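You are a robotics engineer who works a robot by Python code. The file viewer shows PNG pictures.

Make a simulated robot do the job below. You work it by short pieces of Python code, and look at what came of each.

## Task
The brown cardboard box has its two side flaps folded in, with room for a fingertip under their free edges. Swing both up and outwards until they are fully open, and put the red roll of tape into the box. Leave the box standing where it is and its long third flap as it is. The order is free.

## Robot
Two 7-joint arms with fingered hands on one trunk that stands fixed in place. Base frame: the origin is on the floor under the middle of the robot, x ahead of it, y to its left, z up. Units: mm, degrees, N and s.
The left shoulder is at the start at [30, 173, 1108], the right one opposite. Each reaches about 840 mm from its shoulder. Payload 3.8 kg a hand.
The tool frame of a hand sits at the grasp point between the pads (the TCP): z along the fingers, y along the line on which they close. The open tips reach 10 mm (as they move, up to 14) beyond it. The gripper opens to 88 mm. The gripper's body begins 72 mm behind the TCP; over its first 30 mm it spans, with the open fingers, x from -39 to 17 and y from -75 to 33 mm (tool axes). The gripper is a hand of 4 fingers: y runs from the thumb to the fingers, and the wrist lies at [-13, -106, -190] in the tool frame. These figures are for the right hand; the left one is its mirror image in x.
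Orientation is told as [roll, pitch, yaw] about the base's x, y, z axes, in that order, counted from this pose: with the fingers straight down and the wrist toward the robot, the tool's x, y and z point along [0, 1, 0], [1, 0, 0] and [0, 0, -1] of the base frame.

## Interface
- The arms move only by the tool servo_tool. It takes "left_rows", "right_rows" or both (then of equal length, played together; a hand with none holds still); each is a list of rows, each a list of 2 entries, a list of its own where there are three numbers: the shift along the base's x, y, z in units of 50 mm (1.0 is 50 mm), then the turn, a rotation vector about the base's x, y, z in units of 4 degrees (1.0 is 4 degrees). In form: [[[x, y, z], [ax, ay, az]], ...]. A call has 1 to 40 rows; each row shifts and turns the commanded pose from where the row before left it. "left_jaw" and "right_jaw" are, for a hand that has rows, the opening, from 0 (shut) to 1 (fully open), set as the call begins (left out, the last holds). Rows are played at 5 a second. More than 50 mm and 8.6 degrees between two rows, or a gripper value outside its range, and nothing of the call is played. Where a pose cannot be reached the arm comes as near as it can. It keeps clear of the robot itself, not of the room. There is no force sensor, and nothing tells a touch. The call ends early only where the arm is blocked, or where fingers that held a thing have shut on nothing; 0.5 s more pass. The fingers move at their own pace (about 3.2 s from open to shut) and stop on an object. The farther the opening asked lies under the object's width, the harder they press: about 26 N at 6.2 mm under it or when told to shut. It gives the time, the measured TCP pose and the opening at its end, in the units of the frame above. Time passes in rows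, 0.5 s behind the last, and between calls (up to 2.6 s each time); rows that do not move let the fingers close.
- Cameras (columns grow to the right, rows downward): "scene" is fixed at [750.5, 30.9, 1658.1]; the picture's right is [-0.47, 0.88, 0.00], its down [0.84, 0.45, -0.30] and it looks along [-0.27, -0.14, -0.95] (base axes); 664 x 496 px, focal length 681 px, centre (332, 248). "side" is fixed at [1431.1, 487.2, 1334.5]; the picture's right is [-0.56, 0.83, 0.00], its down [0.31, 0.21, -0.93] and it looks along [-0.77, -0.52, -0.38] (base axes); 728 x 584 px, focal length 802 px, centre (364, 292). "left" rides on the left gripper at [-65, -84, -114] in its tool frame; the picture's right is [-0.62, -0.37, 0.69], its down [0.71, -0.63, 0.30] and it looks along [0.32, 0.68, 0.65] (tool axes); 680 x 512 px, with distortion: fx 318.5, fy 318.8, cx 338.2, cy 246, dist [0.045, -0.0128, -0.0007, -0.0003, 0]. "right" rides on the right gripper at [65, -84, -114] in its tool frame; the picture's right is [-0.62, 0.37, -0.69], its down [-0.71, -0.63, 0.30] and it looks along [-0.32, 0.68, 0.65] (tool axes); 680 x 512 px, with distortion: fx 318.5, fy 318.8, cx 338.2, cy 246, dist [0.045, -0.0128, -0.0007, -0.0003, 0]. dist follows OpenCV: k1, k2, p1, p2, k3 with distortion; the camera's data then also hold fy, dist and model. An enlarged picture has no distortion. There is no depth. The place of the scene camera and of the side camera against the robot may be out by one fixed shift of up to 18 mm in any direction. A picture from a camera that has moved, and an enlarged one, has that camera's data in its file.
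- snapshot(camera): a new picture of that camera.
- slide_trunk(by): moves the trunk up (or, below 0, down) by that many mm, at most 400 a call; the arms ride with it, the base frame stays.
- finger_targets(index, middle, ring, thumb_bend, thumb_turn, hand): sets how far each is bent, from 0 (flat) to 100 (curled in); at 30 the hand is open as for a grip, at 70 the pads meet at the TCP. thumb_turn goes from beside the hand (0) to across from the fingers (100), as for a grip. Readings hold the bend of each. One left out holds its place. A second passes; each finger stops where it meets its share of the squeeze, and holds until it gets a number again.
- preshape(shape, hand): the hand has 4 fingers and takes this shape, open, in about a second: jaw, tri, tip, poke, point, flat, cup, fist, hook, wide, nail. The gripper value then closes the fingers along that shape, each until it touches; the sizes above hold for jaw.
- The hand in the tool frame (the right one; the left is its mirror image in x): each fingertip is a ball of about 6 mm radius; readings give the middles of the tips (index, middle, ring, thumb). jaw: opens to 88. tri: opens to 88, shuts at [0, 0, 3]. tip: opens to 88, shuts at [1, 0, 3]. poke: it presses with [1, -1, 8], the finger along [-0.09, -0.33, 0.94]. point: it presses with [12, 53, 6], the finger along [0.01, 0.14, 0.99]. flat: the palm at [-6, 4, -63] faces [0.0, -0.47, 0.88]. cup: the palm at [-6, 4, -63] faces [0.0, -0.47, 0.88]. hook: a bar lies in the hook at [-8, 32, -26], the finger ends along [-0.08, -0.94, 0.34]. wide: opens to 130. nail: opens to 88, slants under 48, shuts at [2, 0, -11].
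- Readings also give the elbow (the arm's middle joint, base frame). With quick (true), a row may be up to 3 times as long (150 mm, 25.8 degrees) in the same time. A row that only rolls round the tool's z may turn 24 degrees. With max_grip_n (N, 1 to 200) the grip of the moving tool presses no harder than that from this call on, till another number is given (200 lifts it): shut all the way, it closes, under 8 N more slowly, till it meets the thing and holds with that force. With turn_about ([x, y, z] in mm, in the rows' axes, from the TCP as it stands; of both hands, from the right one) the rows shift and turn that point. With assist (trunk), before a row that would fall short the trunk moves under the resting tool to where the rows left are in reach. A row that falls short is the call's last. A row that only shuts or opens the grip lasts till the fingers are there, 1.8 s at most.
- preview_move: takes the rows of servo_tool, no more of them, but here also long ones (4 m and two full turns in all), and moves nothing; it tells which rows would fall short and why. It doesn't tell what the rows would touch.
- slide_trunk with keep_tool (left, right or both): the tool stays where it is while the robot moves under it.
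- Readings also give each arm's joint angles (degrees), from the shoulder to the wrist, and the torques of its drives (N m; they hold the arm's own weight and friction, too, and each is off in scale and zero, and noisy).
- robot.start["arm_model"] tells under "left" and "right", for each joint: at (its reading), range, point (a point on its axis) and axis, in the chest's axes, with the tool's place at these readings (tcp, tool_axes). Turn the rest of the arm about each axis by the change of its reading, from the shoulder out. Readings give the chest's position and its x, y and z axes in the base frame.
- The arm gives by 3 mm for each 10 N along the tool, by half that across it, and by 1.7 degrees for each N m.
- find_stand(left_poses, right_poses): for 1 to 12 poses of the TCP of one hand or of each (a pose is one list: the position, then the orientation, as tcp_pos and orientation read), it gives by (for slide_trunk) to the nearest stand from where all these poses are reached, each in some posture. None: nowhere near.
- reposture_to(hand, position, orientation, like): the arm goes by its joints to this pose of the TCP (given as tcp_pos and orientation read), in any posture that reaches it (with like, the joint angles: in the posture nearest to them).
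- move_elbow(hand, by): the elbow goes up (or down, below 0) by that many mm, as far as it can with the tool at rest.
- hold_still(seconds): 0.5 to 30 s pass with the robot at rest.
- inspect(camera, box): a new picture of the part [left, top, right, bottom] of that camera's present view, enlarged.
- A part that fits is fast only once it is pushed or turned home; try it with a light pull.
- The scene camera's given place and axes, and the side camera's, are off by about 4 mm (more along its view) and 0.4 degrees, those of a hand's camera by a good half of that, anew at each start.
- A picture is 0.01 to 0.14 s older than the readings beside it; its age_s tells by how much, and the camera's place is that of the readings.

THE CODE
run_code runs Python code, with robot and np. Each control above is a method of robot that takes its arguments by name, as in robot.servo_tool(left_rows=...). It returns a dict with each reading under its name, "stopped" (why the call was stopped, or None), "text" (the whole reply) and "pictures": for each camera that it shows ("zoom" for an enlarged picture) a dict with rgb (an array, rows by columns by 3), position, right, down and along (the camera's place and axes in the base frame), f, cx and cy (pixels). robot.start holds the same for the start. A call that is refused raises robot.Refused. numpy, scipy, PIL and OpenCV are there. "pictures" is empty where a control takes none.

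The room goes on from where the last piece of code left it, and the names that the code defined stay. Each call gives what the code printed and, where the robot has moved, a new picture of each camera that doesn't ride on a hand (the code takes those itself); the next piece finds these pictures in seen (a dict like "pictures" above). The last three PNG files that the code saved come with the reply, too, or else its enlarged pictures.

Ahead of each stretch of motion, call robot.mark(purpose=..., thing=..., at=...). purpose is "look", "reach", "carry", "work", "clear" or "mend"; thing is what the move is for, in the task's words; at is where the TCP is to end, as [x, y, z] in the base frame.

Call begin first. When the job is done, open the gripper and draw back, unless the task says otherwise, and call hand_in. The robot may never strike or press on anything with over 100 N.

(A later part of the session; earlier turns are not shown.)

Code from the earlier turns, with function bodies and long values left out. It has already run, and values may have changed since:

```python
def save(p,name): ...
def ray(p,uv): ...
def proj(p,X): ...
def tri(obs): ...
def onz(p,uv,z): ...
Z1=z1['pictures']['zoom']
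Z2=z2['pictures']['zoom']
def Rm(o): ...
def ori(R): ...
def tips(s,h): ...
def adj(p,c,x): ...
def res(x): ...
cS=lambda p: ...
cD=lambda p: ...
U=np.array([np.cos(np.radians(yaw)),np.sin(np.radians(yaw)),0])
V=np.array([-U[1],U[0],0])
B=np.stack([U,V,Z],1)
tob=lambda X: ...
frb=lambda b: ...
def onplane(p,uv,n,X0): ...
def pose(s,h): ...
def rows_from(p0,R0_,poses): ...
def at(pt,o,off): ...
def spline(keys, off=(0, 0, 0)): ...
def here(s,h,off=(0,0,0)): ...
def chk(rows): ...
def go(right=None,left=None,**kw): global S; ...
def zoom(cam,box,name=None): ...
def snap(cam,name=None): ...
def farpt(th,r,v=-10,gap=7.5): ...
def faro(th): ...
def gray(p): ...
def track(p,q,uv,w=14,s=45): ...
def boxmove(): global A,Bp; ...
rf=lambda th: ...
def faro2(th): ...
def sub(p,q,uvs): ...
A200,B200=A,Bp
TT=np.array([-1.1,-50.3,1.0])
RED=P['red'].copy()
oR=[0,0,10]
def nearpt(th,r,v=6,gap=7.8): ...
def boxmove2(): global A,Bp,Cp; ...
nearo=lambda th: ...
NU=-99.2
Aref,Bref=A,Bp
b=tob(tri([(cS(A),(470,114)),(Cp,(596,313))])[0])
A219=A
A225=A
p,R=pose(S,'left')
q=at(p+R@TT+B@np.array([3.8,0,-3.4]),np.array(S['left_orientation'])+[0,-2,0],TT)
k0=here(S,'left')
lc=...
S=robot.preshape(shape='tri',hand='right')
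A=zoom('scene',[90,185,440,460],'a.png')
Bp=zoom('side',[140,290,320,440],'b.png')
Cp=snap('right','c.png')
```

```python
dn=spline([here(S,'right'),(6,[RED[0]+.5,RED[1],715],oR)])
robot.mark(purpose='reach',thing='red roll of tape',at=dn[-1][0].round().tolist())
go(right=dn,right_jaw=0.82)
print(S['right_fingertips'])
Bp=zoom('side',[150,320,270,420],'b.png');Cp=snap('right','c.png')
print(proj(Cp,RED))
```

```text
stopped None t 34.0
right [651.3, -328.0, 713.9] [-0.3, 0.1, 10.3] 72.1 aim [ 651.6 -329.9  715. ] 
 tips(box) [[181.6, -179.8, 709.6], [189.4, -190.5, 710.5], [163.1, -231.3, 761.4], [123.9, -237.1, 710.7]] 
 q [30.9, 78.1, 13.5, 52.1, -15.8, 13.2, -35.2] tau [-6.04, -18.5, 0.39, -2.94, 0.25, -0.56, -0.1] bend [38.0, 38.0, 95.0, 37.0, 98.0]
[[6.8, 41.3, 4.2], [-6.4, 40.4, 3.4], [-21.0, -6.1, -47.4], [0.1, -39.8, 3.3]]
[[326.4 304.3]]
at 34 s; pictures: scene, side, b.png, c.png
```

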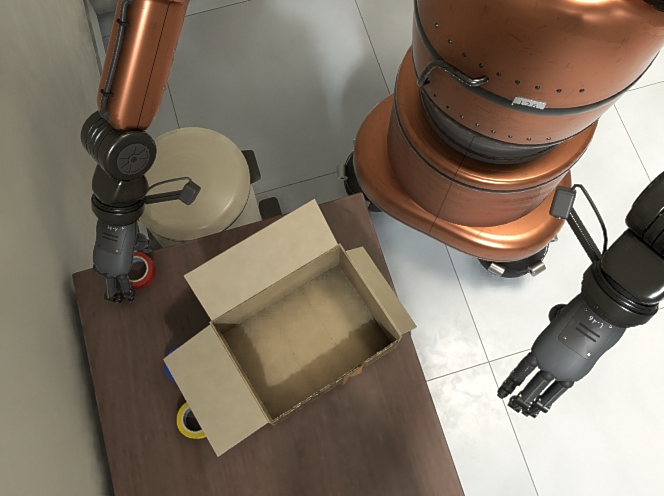

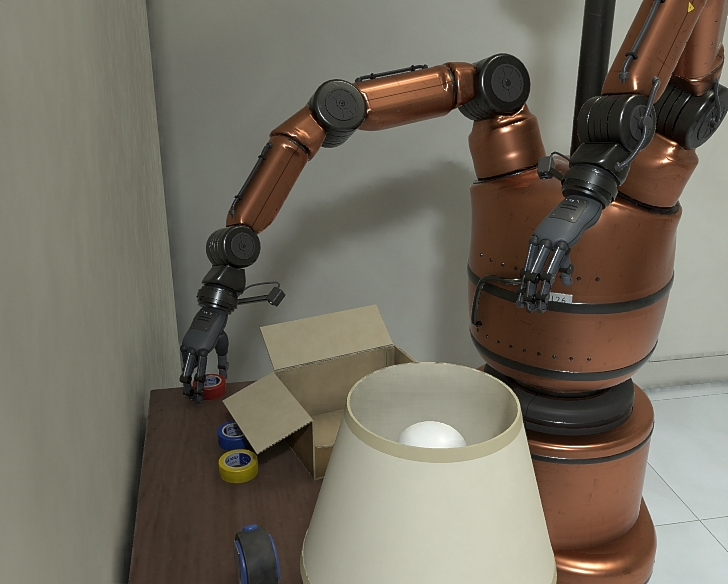

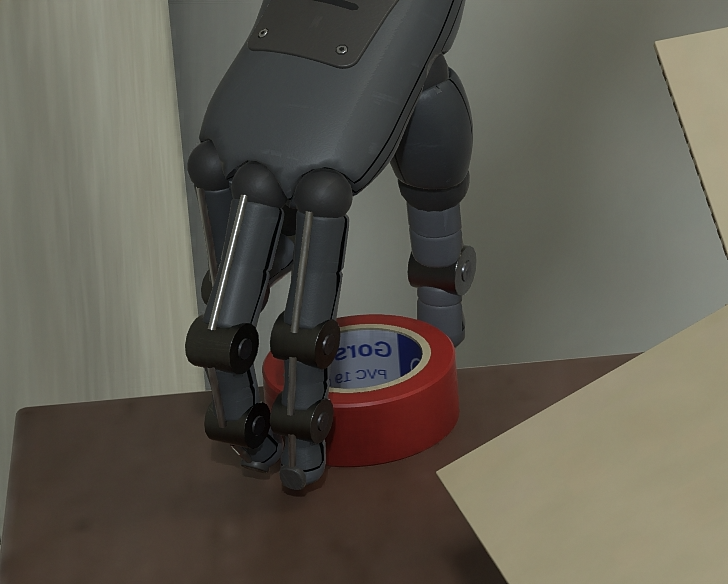

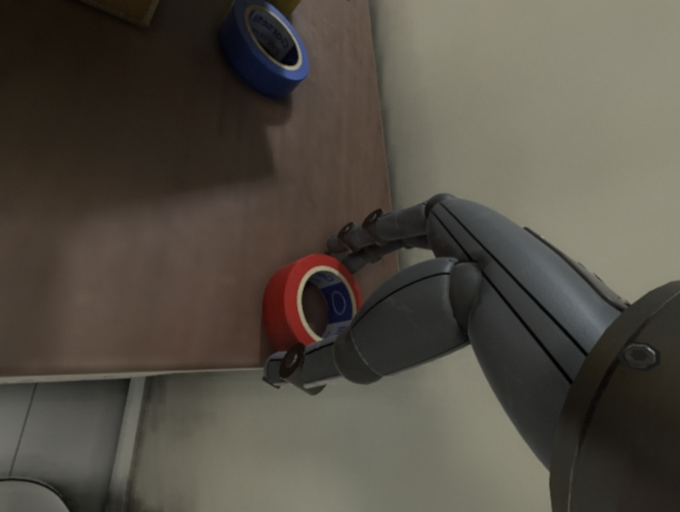

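```python
S=robot.servo_tool(right_rows=[[[0,0,0],[0,0,0]]],right_jaw=0,max_grip_n=12)
print({k:S[k] for k in S if k.startswith('right') or k in('stopped','clock')})
Bp=zoom('side',[150,320,270,420],'b.png');Cp=snap('right','c.png')
oB=[0,0,-20]
drop=frb([12,4,0])
k0=here(S,'right')
cp=spline([k0,(3,k0[1]+[0,0,30],k0[2]),(8,[649,-308,848],[0,0,7]),(12,[644,-215,885],[0,0,-4]),(17,[637,-90,852],[0,0,-18]),(21,[drop[0],drop[1],785],oB),(26,[drop[0],drop[1],732],oB)])
rr=rows_from(*pose(S,'right'),cp);chk(rr)
for p,R in cp:print(tob(p),tob(p+R@np.array([65,-84,-114])),tob(p+R@np.array([-13,-106,-190])))
print(robot.preview_move(right_rows=rr)['text'])
```

```text
{'stopped': None, 'clock': 35.9, 'right_tcp_pos': [651.4, -327.8, 714.0], 'right_orientation': [-0.3, 0.1, 10.3], 'right_grip_width': 43.8, 'right_shape': 'tri', 'right_bend': [52.0, 51.0, 98.0, 49.0, 100.0], 'right_fingertips': [[7.9, 26.4, 3.3], [-7.5, 26.5, 3.4], [-20.5, -6.0, -50.4], [0.5, -30.3, 2.6]], 'right_joint angles': [30.9, 78.1, 13.5, 52.2, -15.8, 13.2, -35.2], 'right_joint torques': [-5.61, -17.57, 0.46, -3.36, 0.23, -0.48, -0.11], 'right_elbow': [312.9, -335.4, 1084.6], "right joints allow a turn about the tool's z of": [80.0, -20.0]}
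26 rows; steps [ 4.9 11.5 13.6 17.2 23.  25.  23.3 18.  19.  26.8 29.7 27.  27.2 30.8 30.3 25.6 17.3 15.5 19.4 19.7 16.1 13.9 14.2 12.5  9.   3.4] max deg 3.4292252252778312
[ 154.3 -211.3  718.9] [  48.  -215.1  832.7] [  81.2 -288.6  909.1]
[ 154.3 -211.3  730.4] [  48.  -215.1  844.2] [  81.2 -288.6  920.6]
[ 154.3 -211.3  744. ] [  48.  -215.1  857.8] [  81.2 -288.6  934.3]
[ 153.8 -210.6  761.2] [  47.4 -214.1  875. ] [  80.5 -287.7  951.4]
[ 152.1 -208.4  784. ] [  45.8 -211.3  897.9] [  78.3 -285.2  974.2]
[ 149.5 -205.1  808.6] [  43.3 -206.7  922.5] [  74.9 -281.2  998.7]
[ 146.3 -200.7  831.2] [  40.  -200.8  945.2] [  70.5 -275.8 1021.2]
[ 142.4 -195.4  848. ] [  36.2 -193.6  962. ] [  65.3 -269.3 1038. ]
[ 134.7 -183.7  860.9] [  28.6 -178.6  974.9] [  55.3 -255.2 1050.9]
[ 121.7 -163.5  872.8] [  16.  -153.2  986.8] [  38.8 -230.9 1062.8]
[ 106.4 -139.7  881.6] [   1.4 -123.3  995.6] [  19.8 -202.2 1071.6]
[  91.9 -117.1  885. ] [-12.1 -95.2 999. ] [   2.1 -175.  1075. ]
[ 77.1 -94.3 883.1] [-25.4 -66.8 997.1] [ -15.6 -147.2 1073.1]
[ 60.7 -68.8 878. ] [-40.1 -35.2 992. ] [ -35.1 -116.1 1068. ]
[ 44.7 -44.2 870.5] [-53.9  -4.8 984.5] [ -53.6  -85.9 1060.5]
[ 31.6 -24.1 861.6] [-65.1  19.8 975.6] [ -68.5  -61.2 1051.6]
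[ 23.7 -12.1 852. ] [-71.9  34.3 966. ] [ -77.4  -46.5 1042. ]
[ 19.2  -5.9 838.6] [-75.7  41.8 952.6] [ -82.3  -38.9 1028.6]
[ 15.5  -0.8 820.2] [-78.8  48.  934.2] [ -86.4  -32.7 1010.2]
[ 12.9   2.7 801. ] [-81.   52.2 915. ] [-89.2 -28.4 991. ]
[ 12.   4. 785.] [-81.8  53.8 899. ] [-90.2 -26.9 975. ]
[ 12.    4.  771.1] [-81.8  53.8 885.1] [-90.2 -26.9 961.1]
[ 12.    4.  756.9] [-81.8  53.8 870.9] [-90.2 -26.9 946.9]
[ 12.    4.  744.4] [-81.8  53.8 858.4] [-90.2 -26.9 934.4]
[ 12.    4.  735.4] [-81.8  53.8 849.4] [-90.2 -26.9 925.4]
[ 12.   4. 732.] [-81.8  53.8 846. ] [-90.2 -26.9 922. ]
every row is in reach
right fingertips at the last pose, as now bent (base frame): [[661.0, -73.0, 730.0], [657.0, -87.0, 730.0], [621.0, -89.0, 783.0], [606.0, -61.0, 730.0]]
at 36 s; pictures: scene, side, b.png, c.png
```

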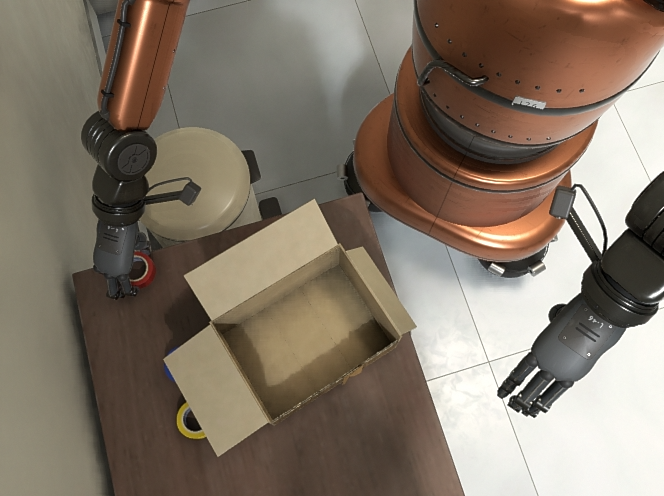

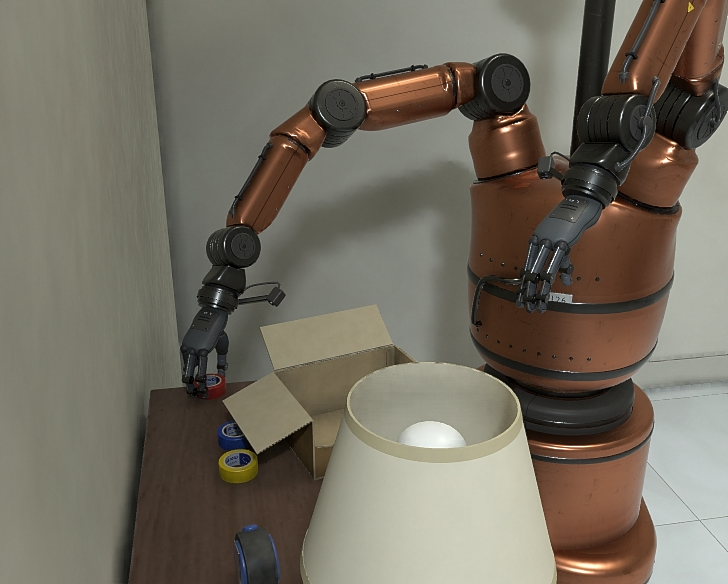

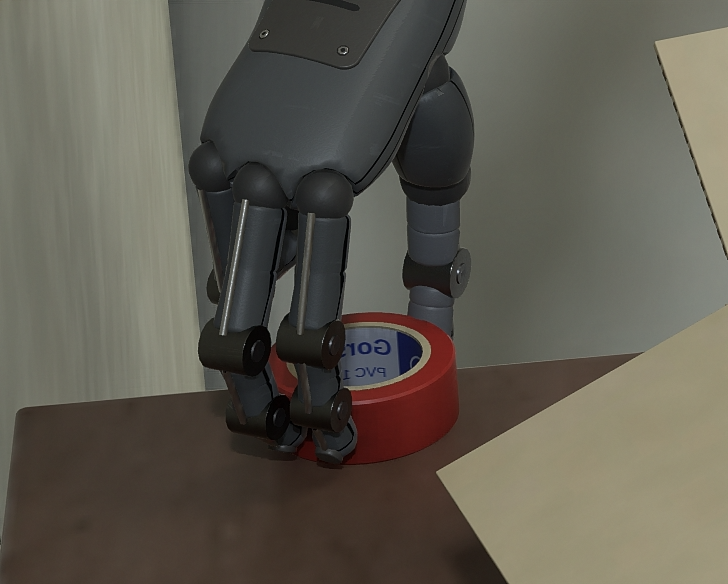

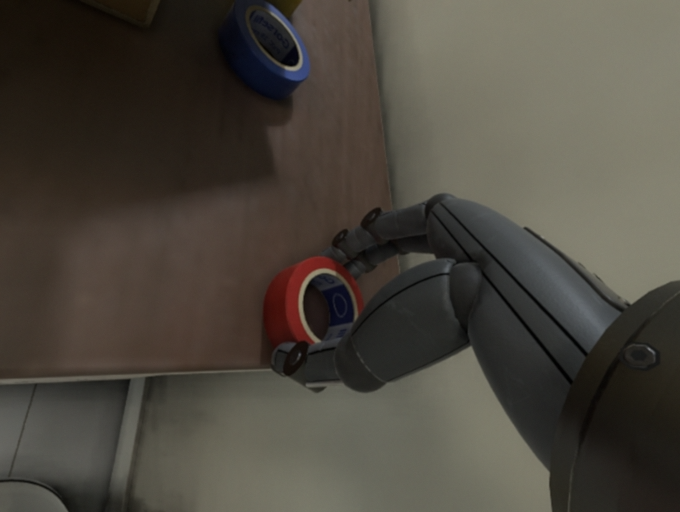

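```python
Cg=Cp
robot.mark(purpose='carry',thing='red roll of tape',at=[round(drop[0]),round(drop[1]),719])
go(right=cp)
A=zoom('scene',[170,185,420,440],'a.png');Bp=zoom('side',[240,290,440,490],'b.png');Cp=snap('right','c.png')
print([track(Bref,Bp,x) for x in[(300,456),(135,108),(27,323),(131,476)]])
```

```text
stopped None t 41.4
right [634.8, -72.4, 735.1] [0.3, -0.1, -19.9] 42.5 aim [634.9 -70.2 732. ] 
 tips(box) [[37.7, 14.4, 731.9], [40.4, -0.8, 731.7], [14.2, -19.9, 789.9], [-16.3, -2.0, 732.1]] 
 q [-33.0, 91.4, -47.9, 70.6, 18.4, 5.8, 35.1] tau [-5.3, -17.59, -4.83, -2.47, 0.11, -0.61, -0.14] bend [52.0, 50.0, 100.0, 50.0, 99.0]
[(-6, 1, 0.83), (-4, 2, 0.87), (-5, 1, 0.98), (-6, 1, 0.97)]
at 41 s; pictures: scene, side, a.png, b.png, c.png
```

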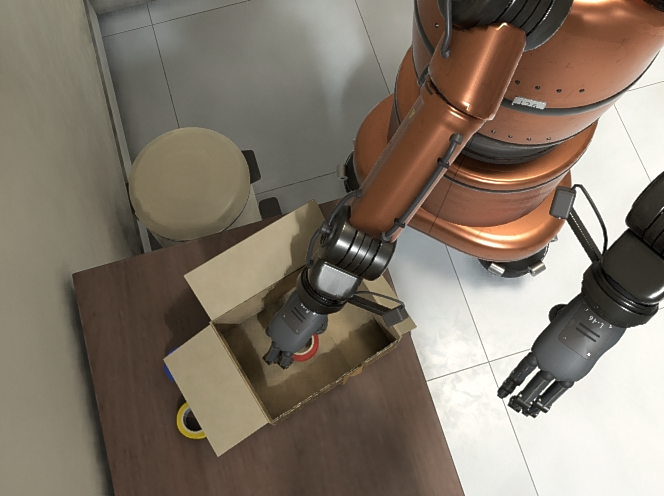

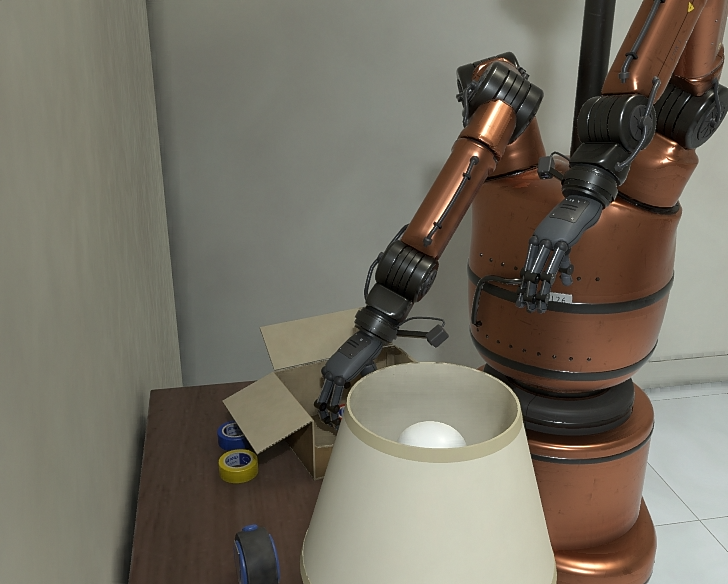

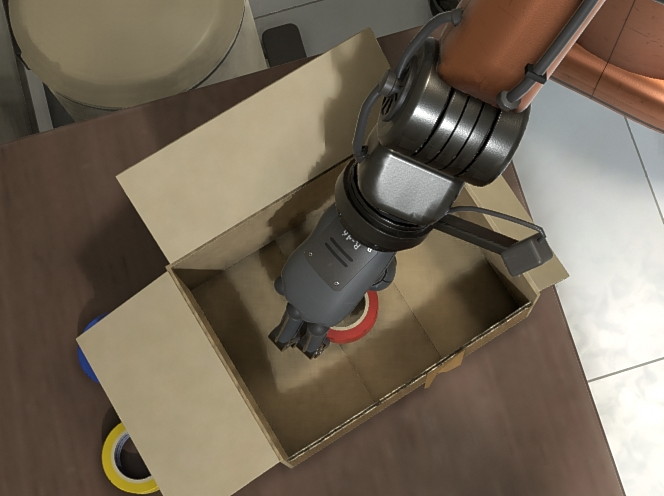

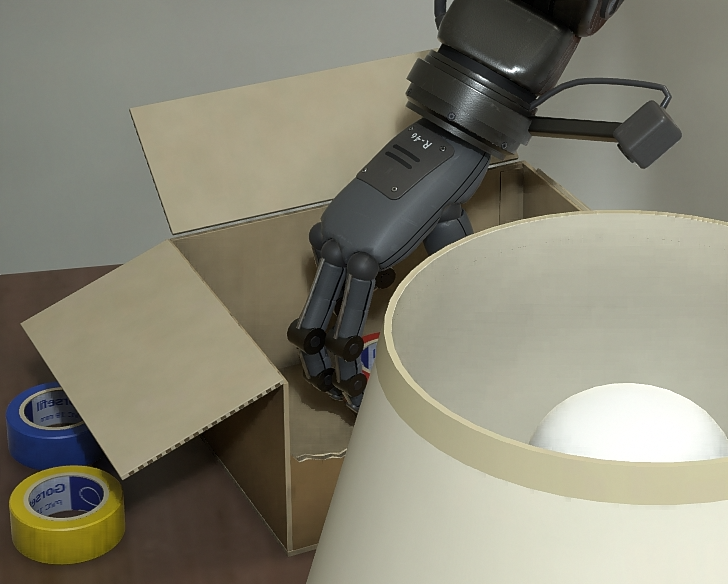

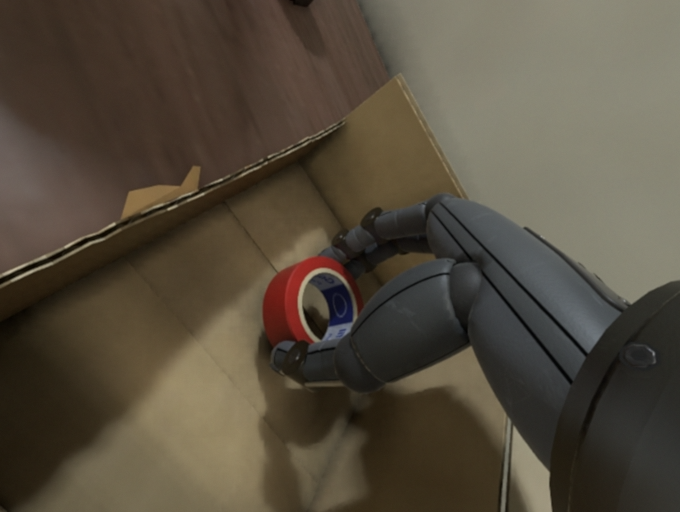

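```python
print(tob(onplane(Cp,(301,160),V,frb([0,70.5,0]))),tob(onplane(Cp,(301,160),U,frb([94.5,0,0]))))
print('rim corner',tob(onplane(Cp,(398,75),V,frb([0,73,0]))))
# floor seam seen by the scene camera as a plane, met by the hand camera's rays
o,d1=ray(cS(A),(278,240));_,d2=ray(cS(A),(372,397));n=np.cross(d1,d2)
for uv in((227,203),(275,268)):print('seam',tob(onplane(Cp,uv,n,o)))
print('side cam',tob(onplane(cD(B200),(340,353),V,frb([0,-70.5,0]))))
```

```text
[ 97.6  70.5 705.2] [ 94.5  70.2 707.6]
rim corner [ 94.1  73.  789.6]
seam [ 25.6  69.1 706.3]
seam [ 25.4  26.9 706.3]
side cam [  8.8 -70.5 703.7]
at 41 s; pictures: none, as the robot has not moved
```

```python
p,R=pose(S,'right')
robot.mark(purpose='carry',thing='red roll of tape',at=(p-[0,0,14.5]).round().tolist())
go(right=[(p-[0,0,d],R) for d in(5,11,14.5)])
C1=snap('right','a.png')
robot.mark(purpose='clear',thing='red roll of tape',at=(p-[0,0,14.5]).round().tolist())
S=robot.servo_tool(right_rows=[[[0,0,0],[0,0,0]]],right_jaw=0.8)
print(S['right_grip_width'],S['right_fingertips'],S['stopped'])
Cp=snap('right','c.png');A=zoom('scene',[170,185,420,440],'b.png')
```

```text
stopped None t 42.3
right [633.3, -70.6, 719.8] [0.2, -0.2, -20.0] 42.5 aim [634.8 -72.4 720.6] 
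 tips(box) [[35.5, 15.1, 716.6], [38.2, -0.0, 716.5], [11.9, -19.0, 774.6], [-19.1, -2.8, 716.9]] 
 q [-32.3, 93.7, -48.2, 68.9, 19.0, 5.3, 35.8] tau [-5.9, -17.46, -5.11, -2.45, 0.1, -0.61, -0.14] bend [52.0, 51.0, 100.0, 50.0, 100.0]
71.2 [[7.6, 41.1, 4.4], [-7.3, 41.1, 4.8], [-21.7, -5.8, -46.7], [0.3, -42.3, 2.6]] None
at 44 s; pictures: scene, side, a.png, c.png, b.png
```

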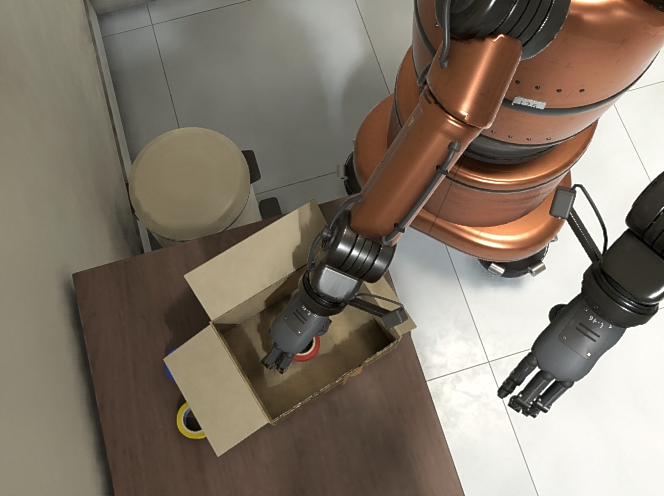

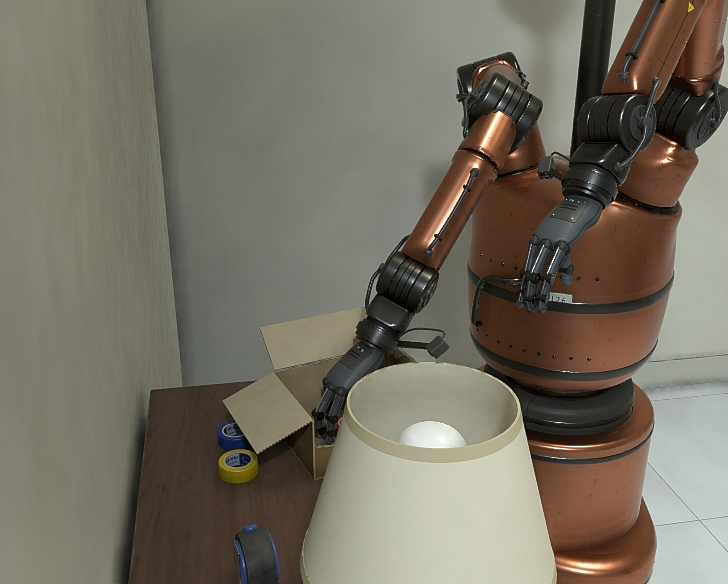

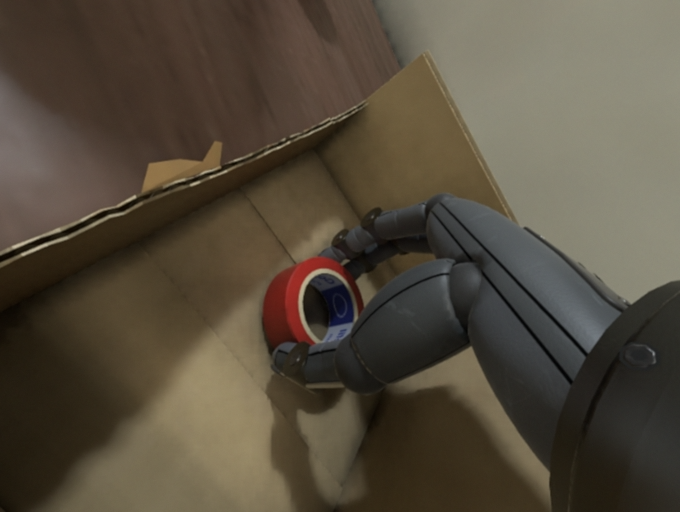

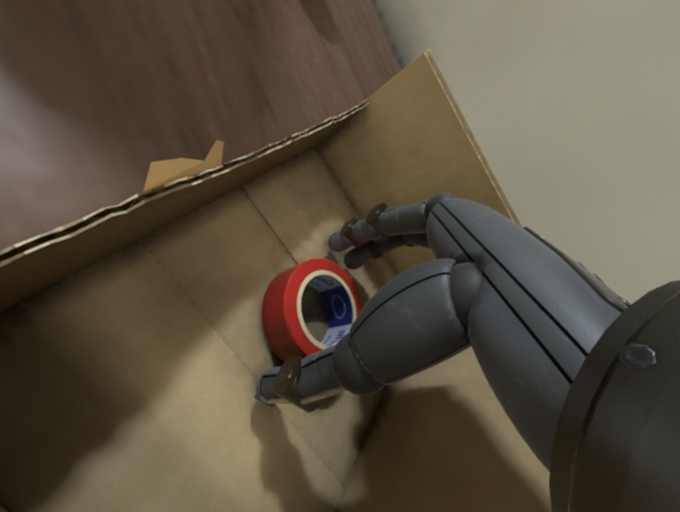

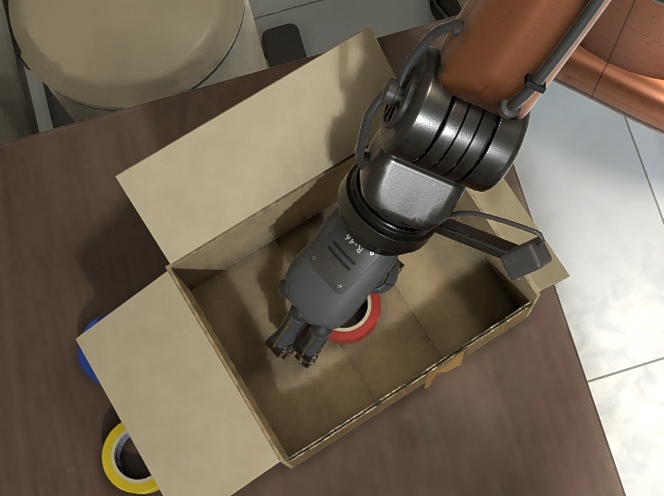

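```python
k0=here(S,'right')
up=spline([k0,(3,k0[1]+[0,0,40],k0[2]),(7,k0[1]+[-3,-5,135],k0[2]),(14,[560,-200,970],[0,0,-5])])
robot.mark(purpose='clear',thing='red roll of tape',at=[560,-200,970])
go(right=up,right_jaw=1.0)
A=zoom('scene',[170,185,420,440],'a.png');Bp=zoom('side',[240,290,440,490],'b.png')
print('vs start',[track(Z1,A,x) for x in[(118,175),(373,27),(432,378)]],[track(Z2,Bp,x) for x in[(132,107),(473,42),(288,550),(40,520),(30,440)]])
print('near flap',track(A225,A,(466,117),w=10),track(A225,A,(572,273),w=10),'box',track(A225,A,(434,378)))
print('far flap',track(Bref,Bp,(131,476)),'box',track(Bref,Bp,(300,456)))
```

```text
stopped None t 46.8
right [560.0, -201.8, 970.6] [0.1, -0.1, -5.2] 82.7 aim [ 560. -200.  970.] 
 tips(box) [[53.9, -119.1, 969.0], [60.6, -133.6, 966.9], [16.1, -169.7, 1017.3], [-33.2, -168.0, 969.6]] 
 q [-25.7, 36.4, -36.0, 106.7, -3.5, 3.8, 4.5] tau [-4.19, -10.71, -1.95, -4.06, 0.19, -0.51, -0.1] bend [30.0, 30.0, 95.0, 34.0, 97.0]
vs start [(-1, 2, 0.99), (-2, 1, 0.99), (1, 0, 0.85)] [(-2, 1, 0.93), (-3, 0, 0.94), (2, 1, 0.82), (0, 0, 0.98), (0, 0, 0.99)]
near flap (-3, 2, 0.98) (-3, 2, 0.97) box (-3, 2, 0.88)
far flap (-6, 1, 0.97) box (-6, 1, 0.95)
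at 47 s; pictures: scene, side, a.png, b.png
```

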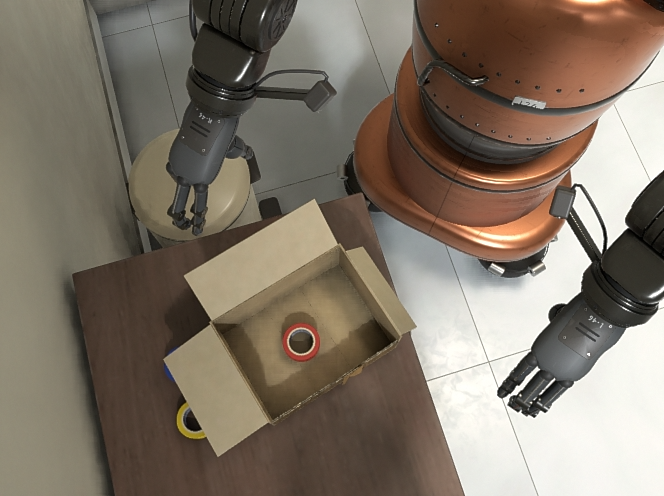

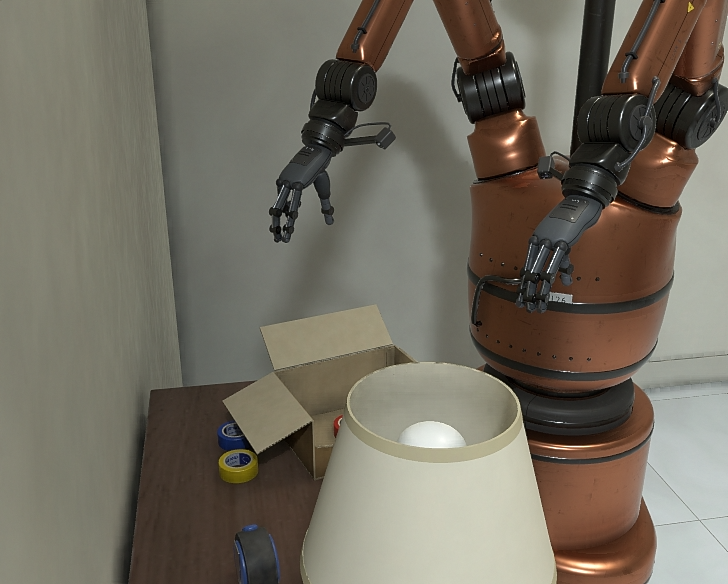

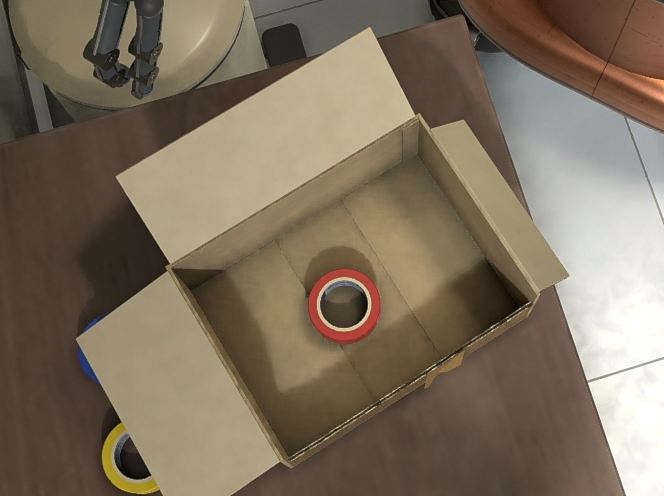

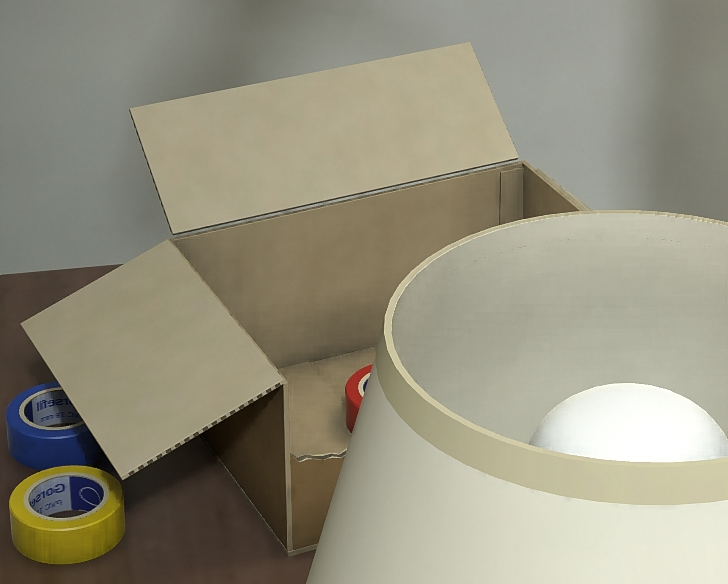

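Request:
hand_in()

```text
Handed in.
```

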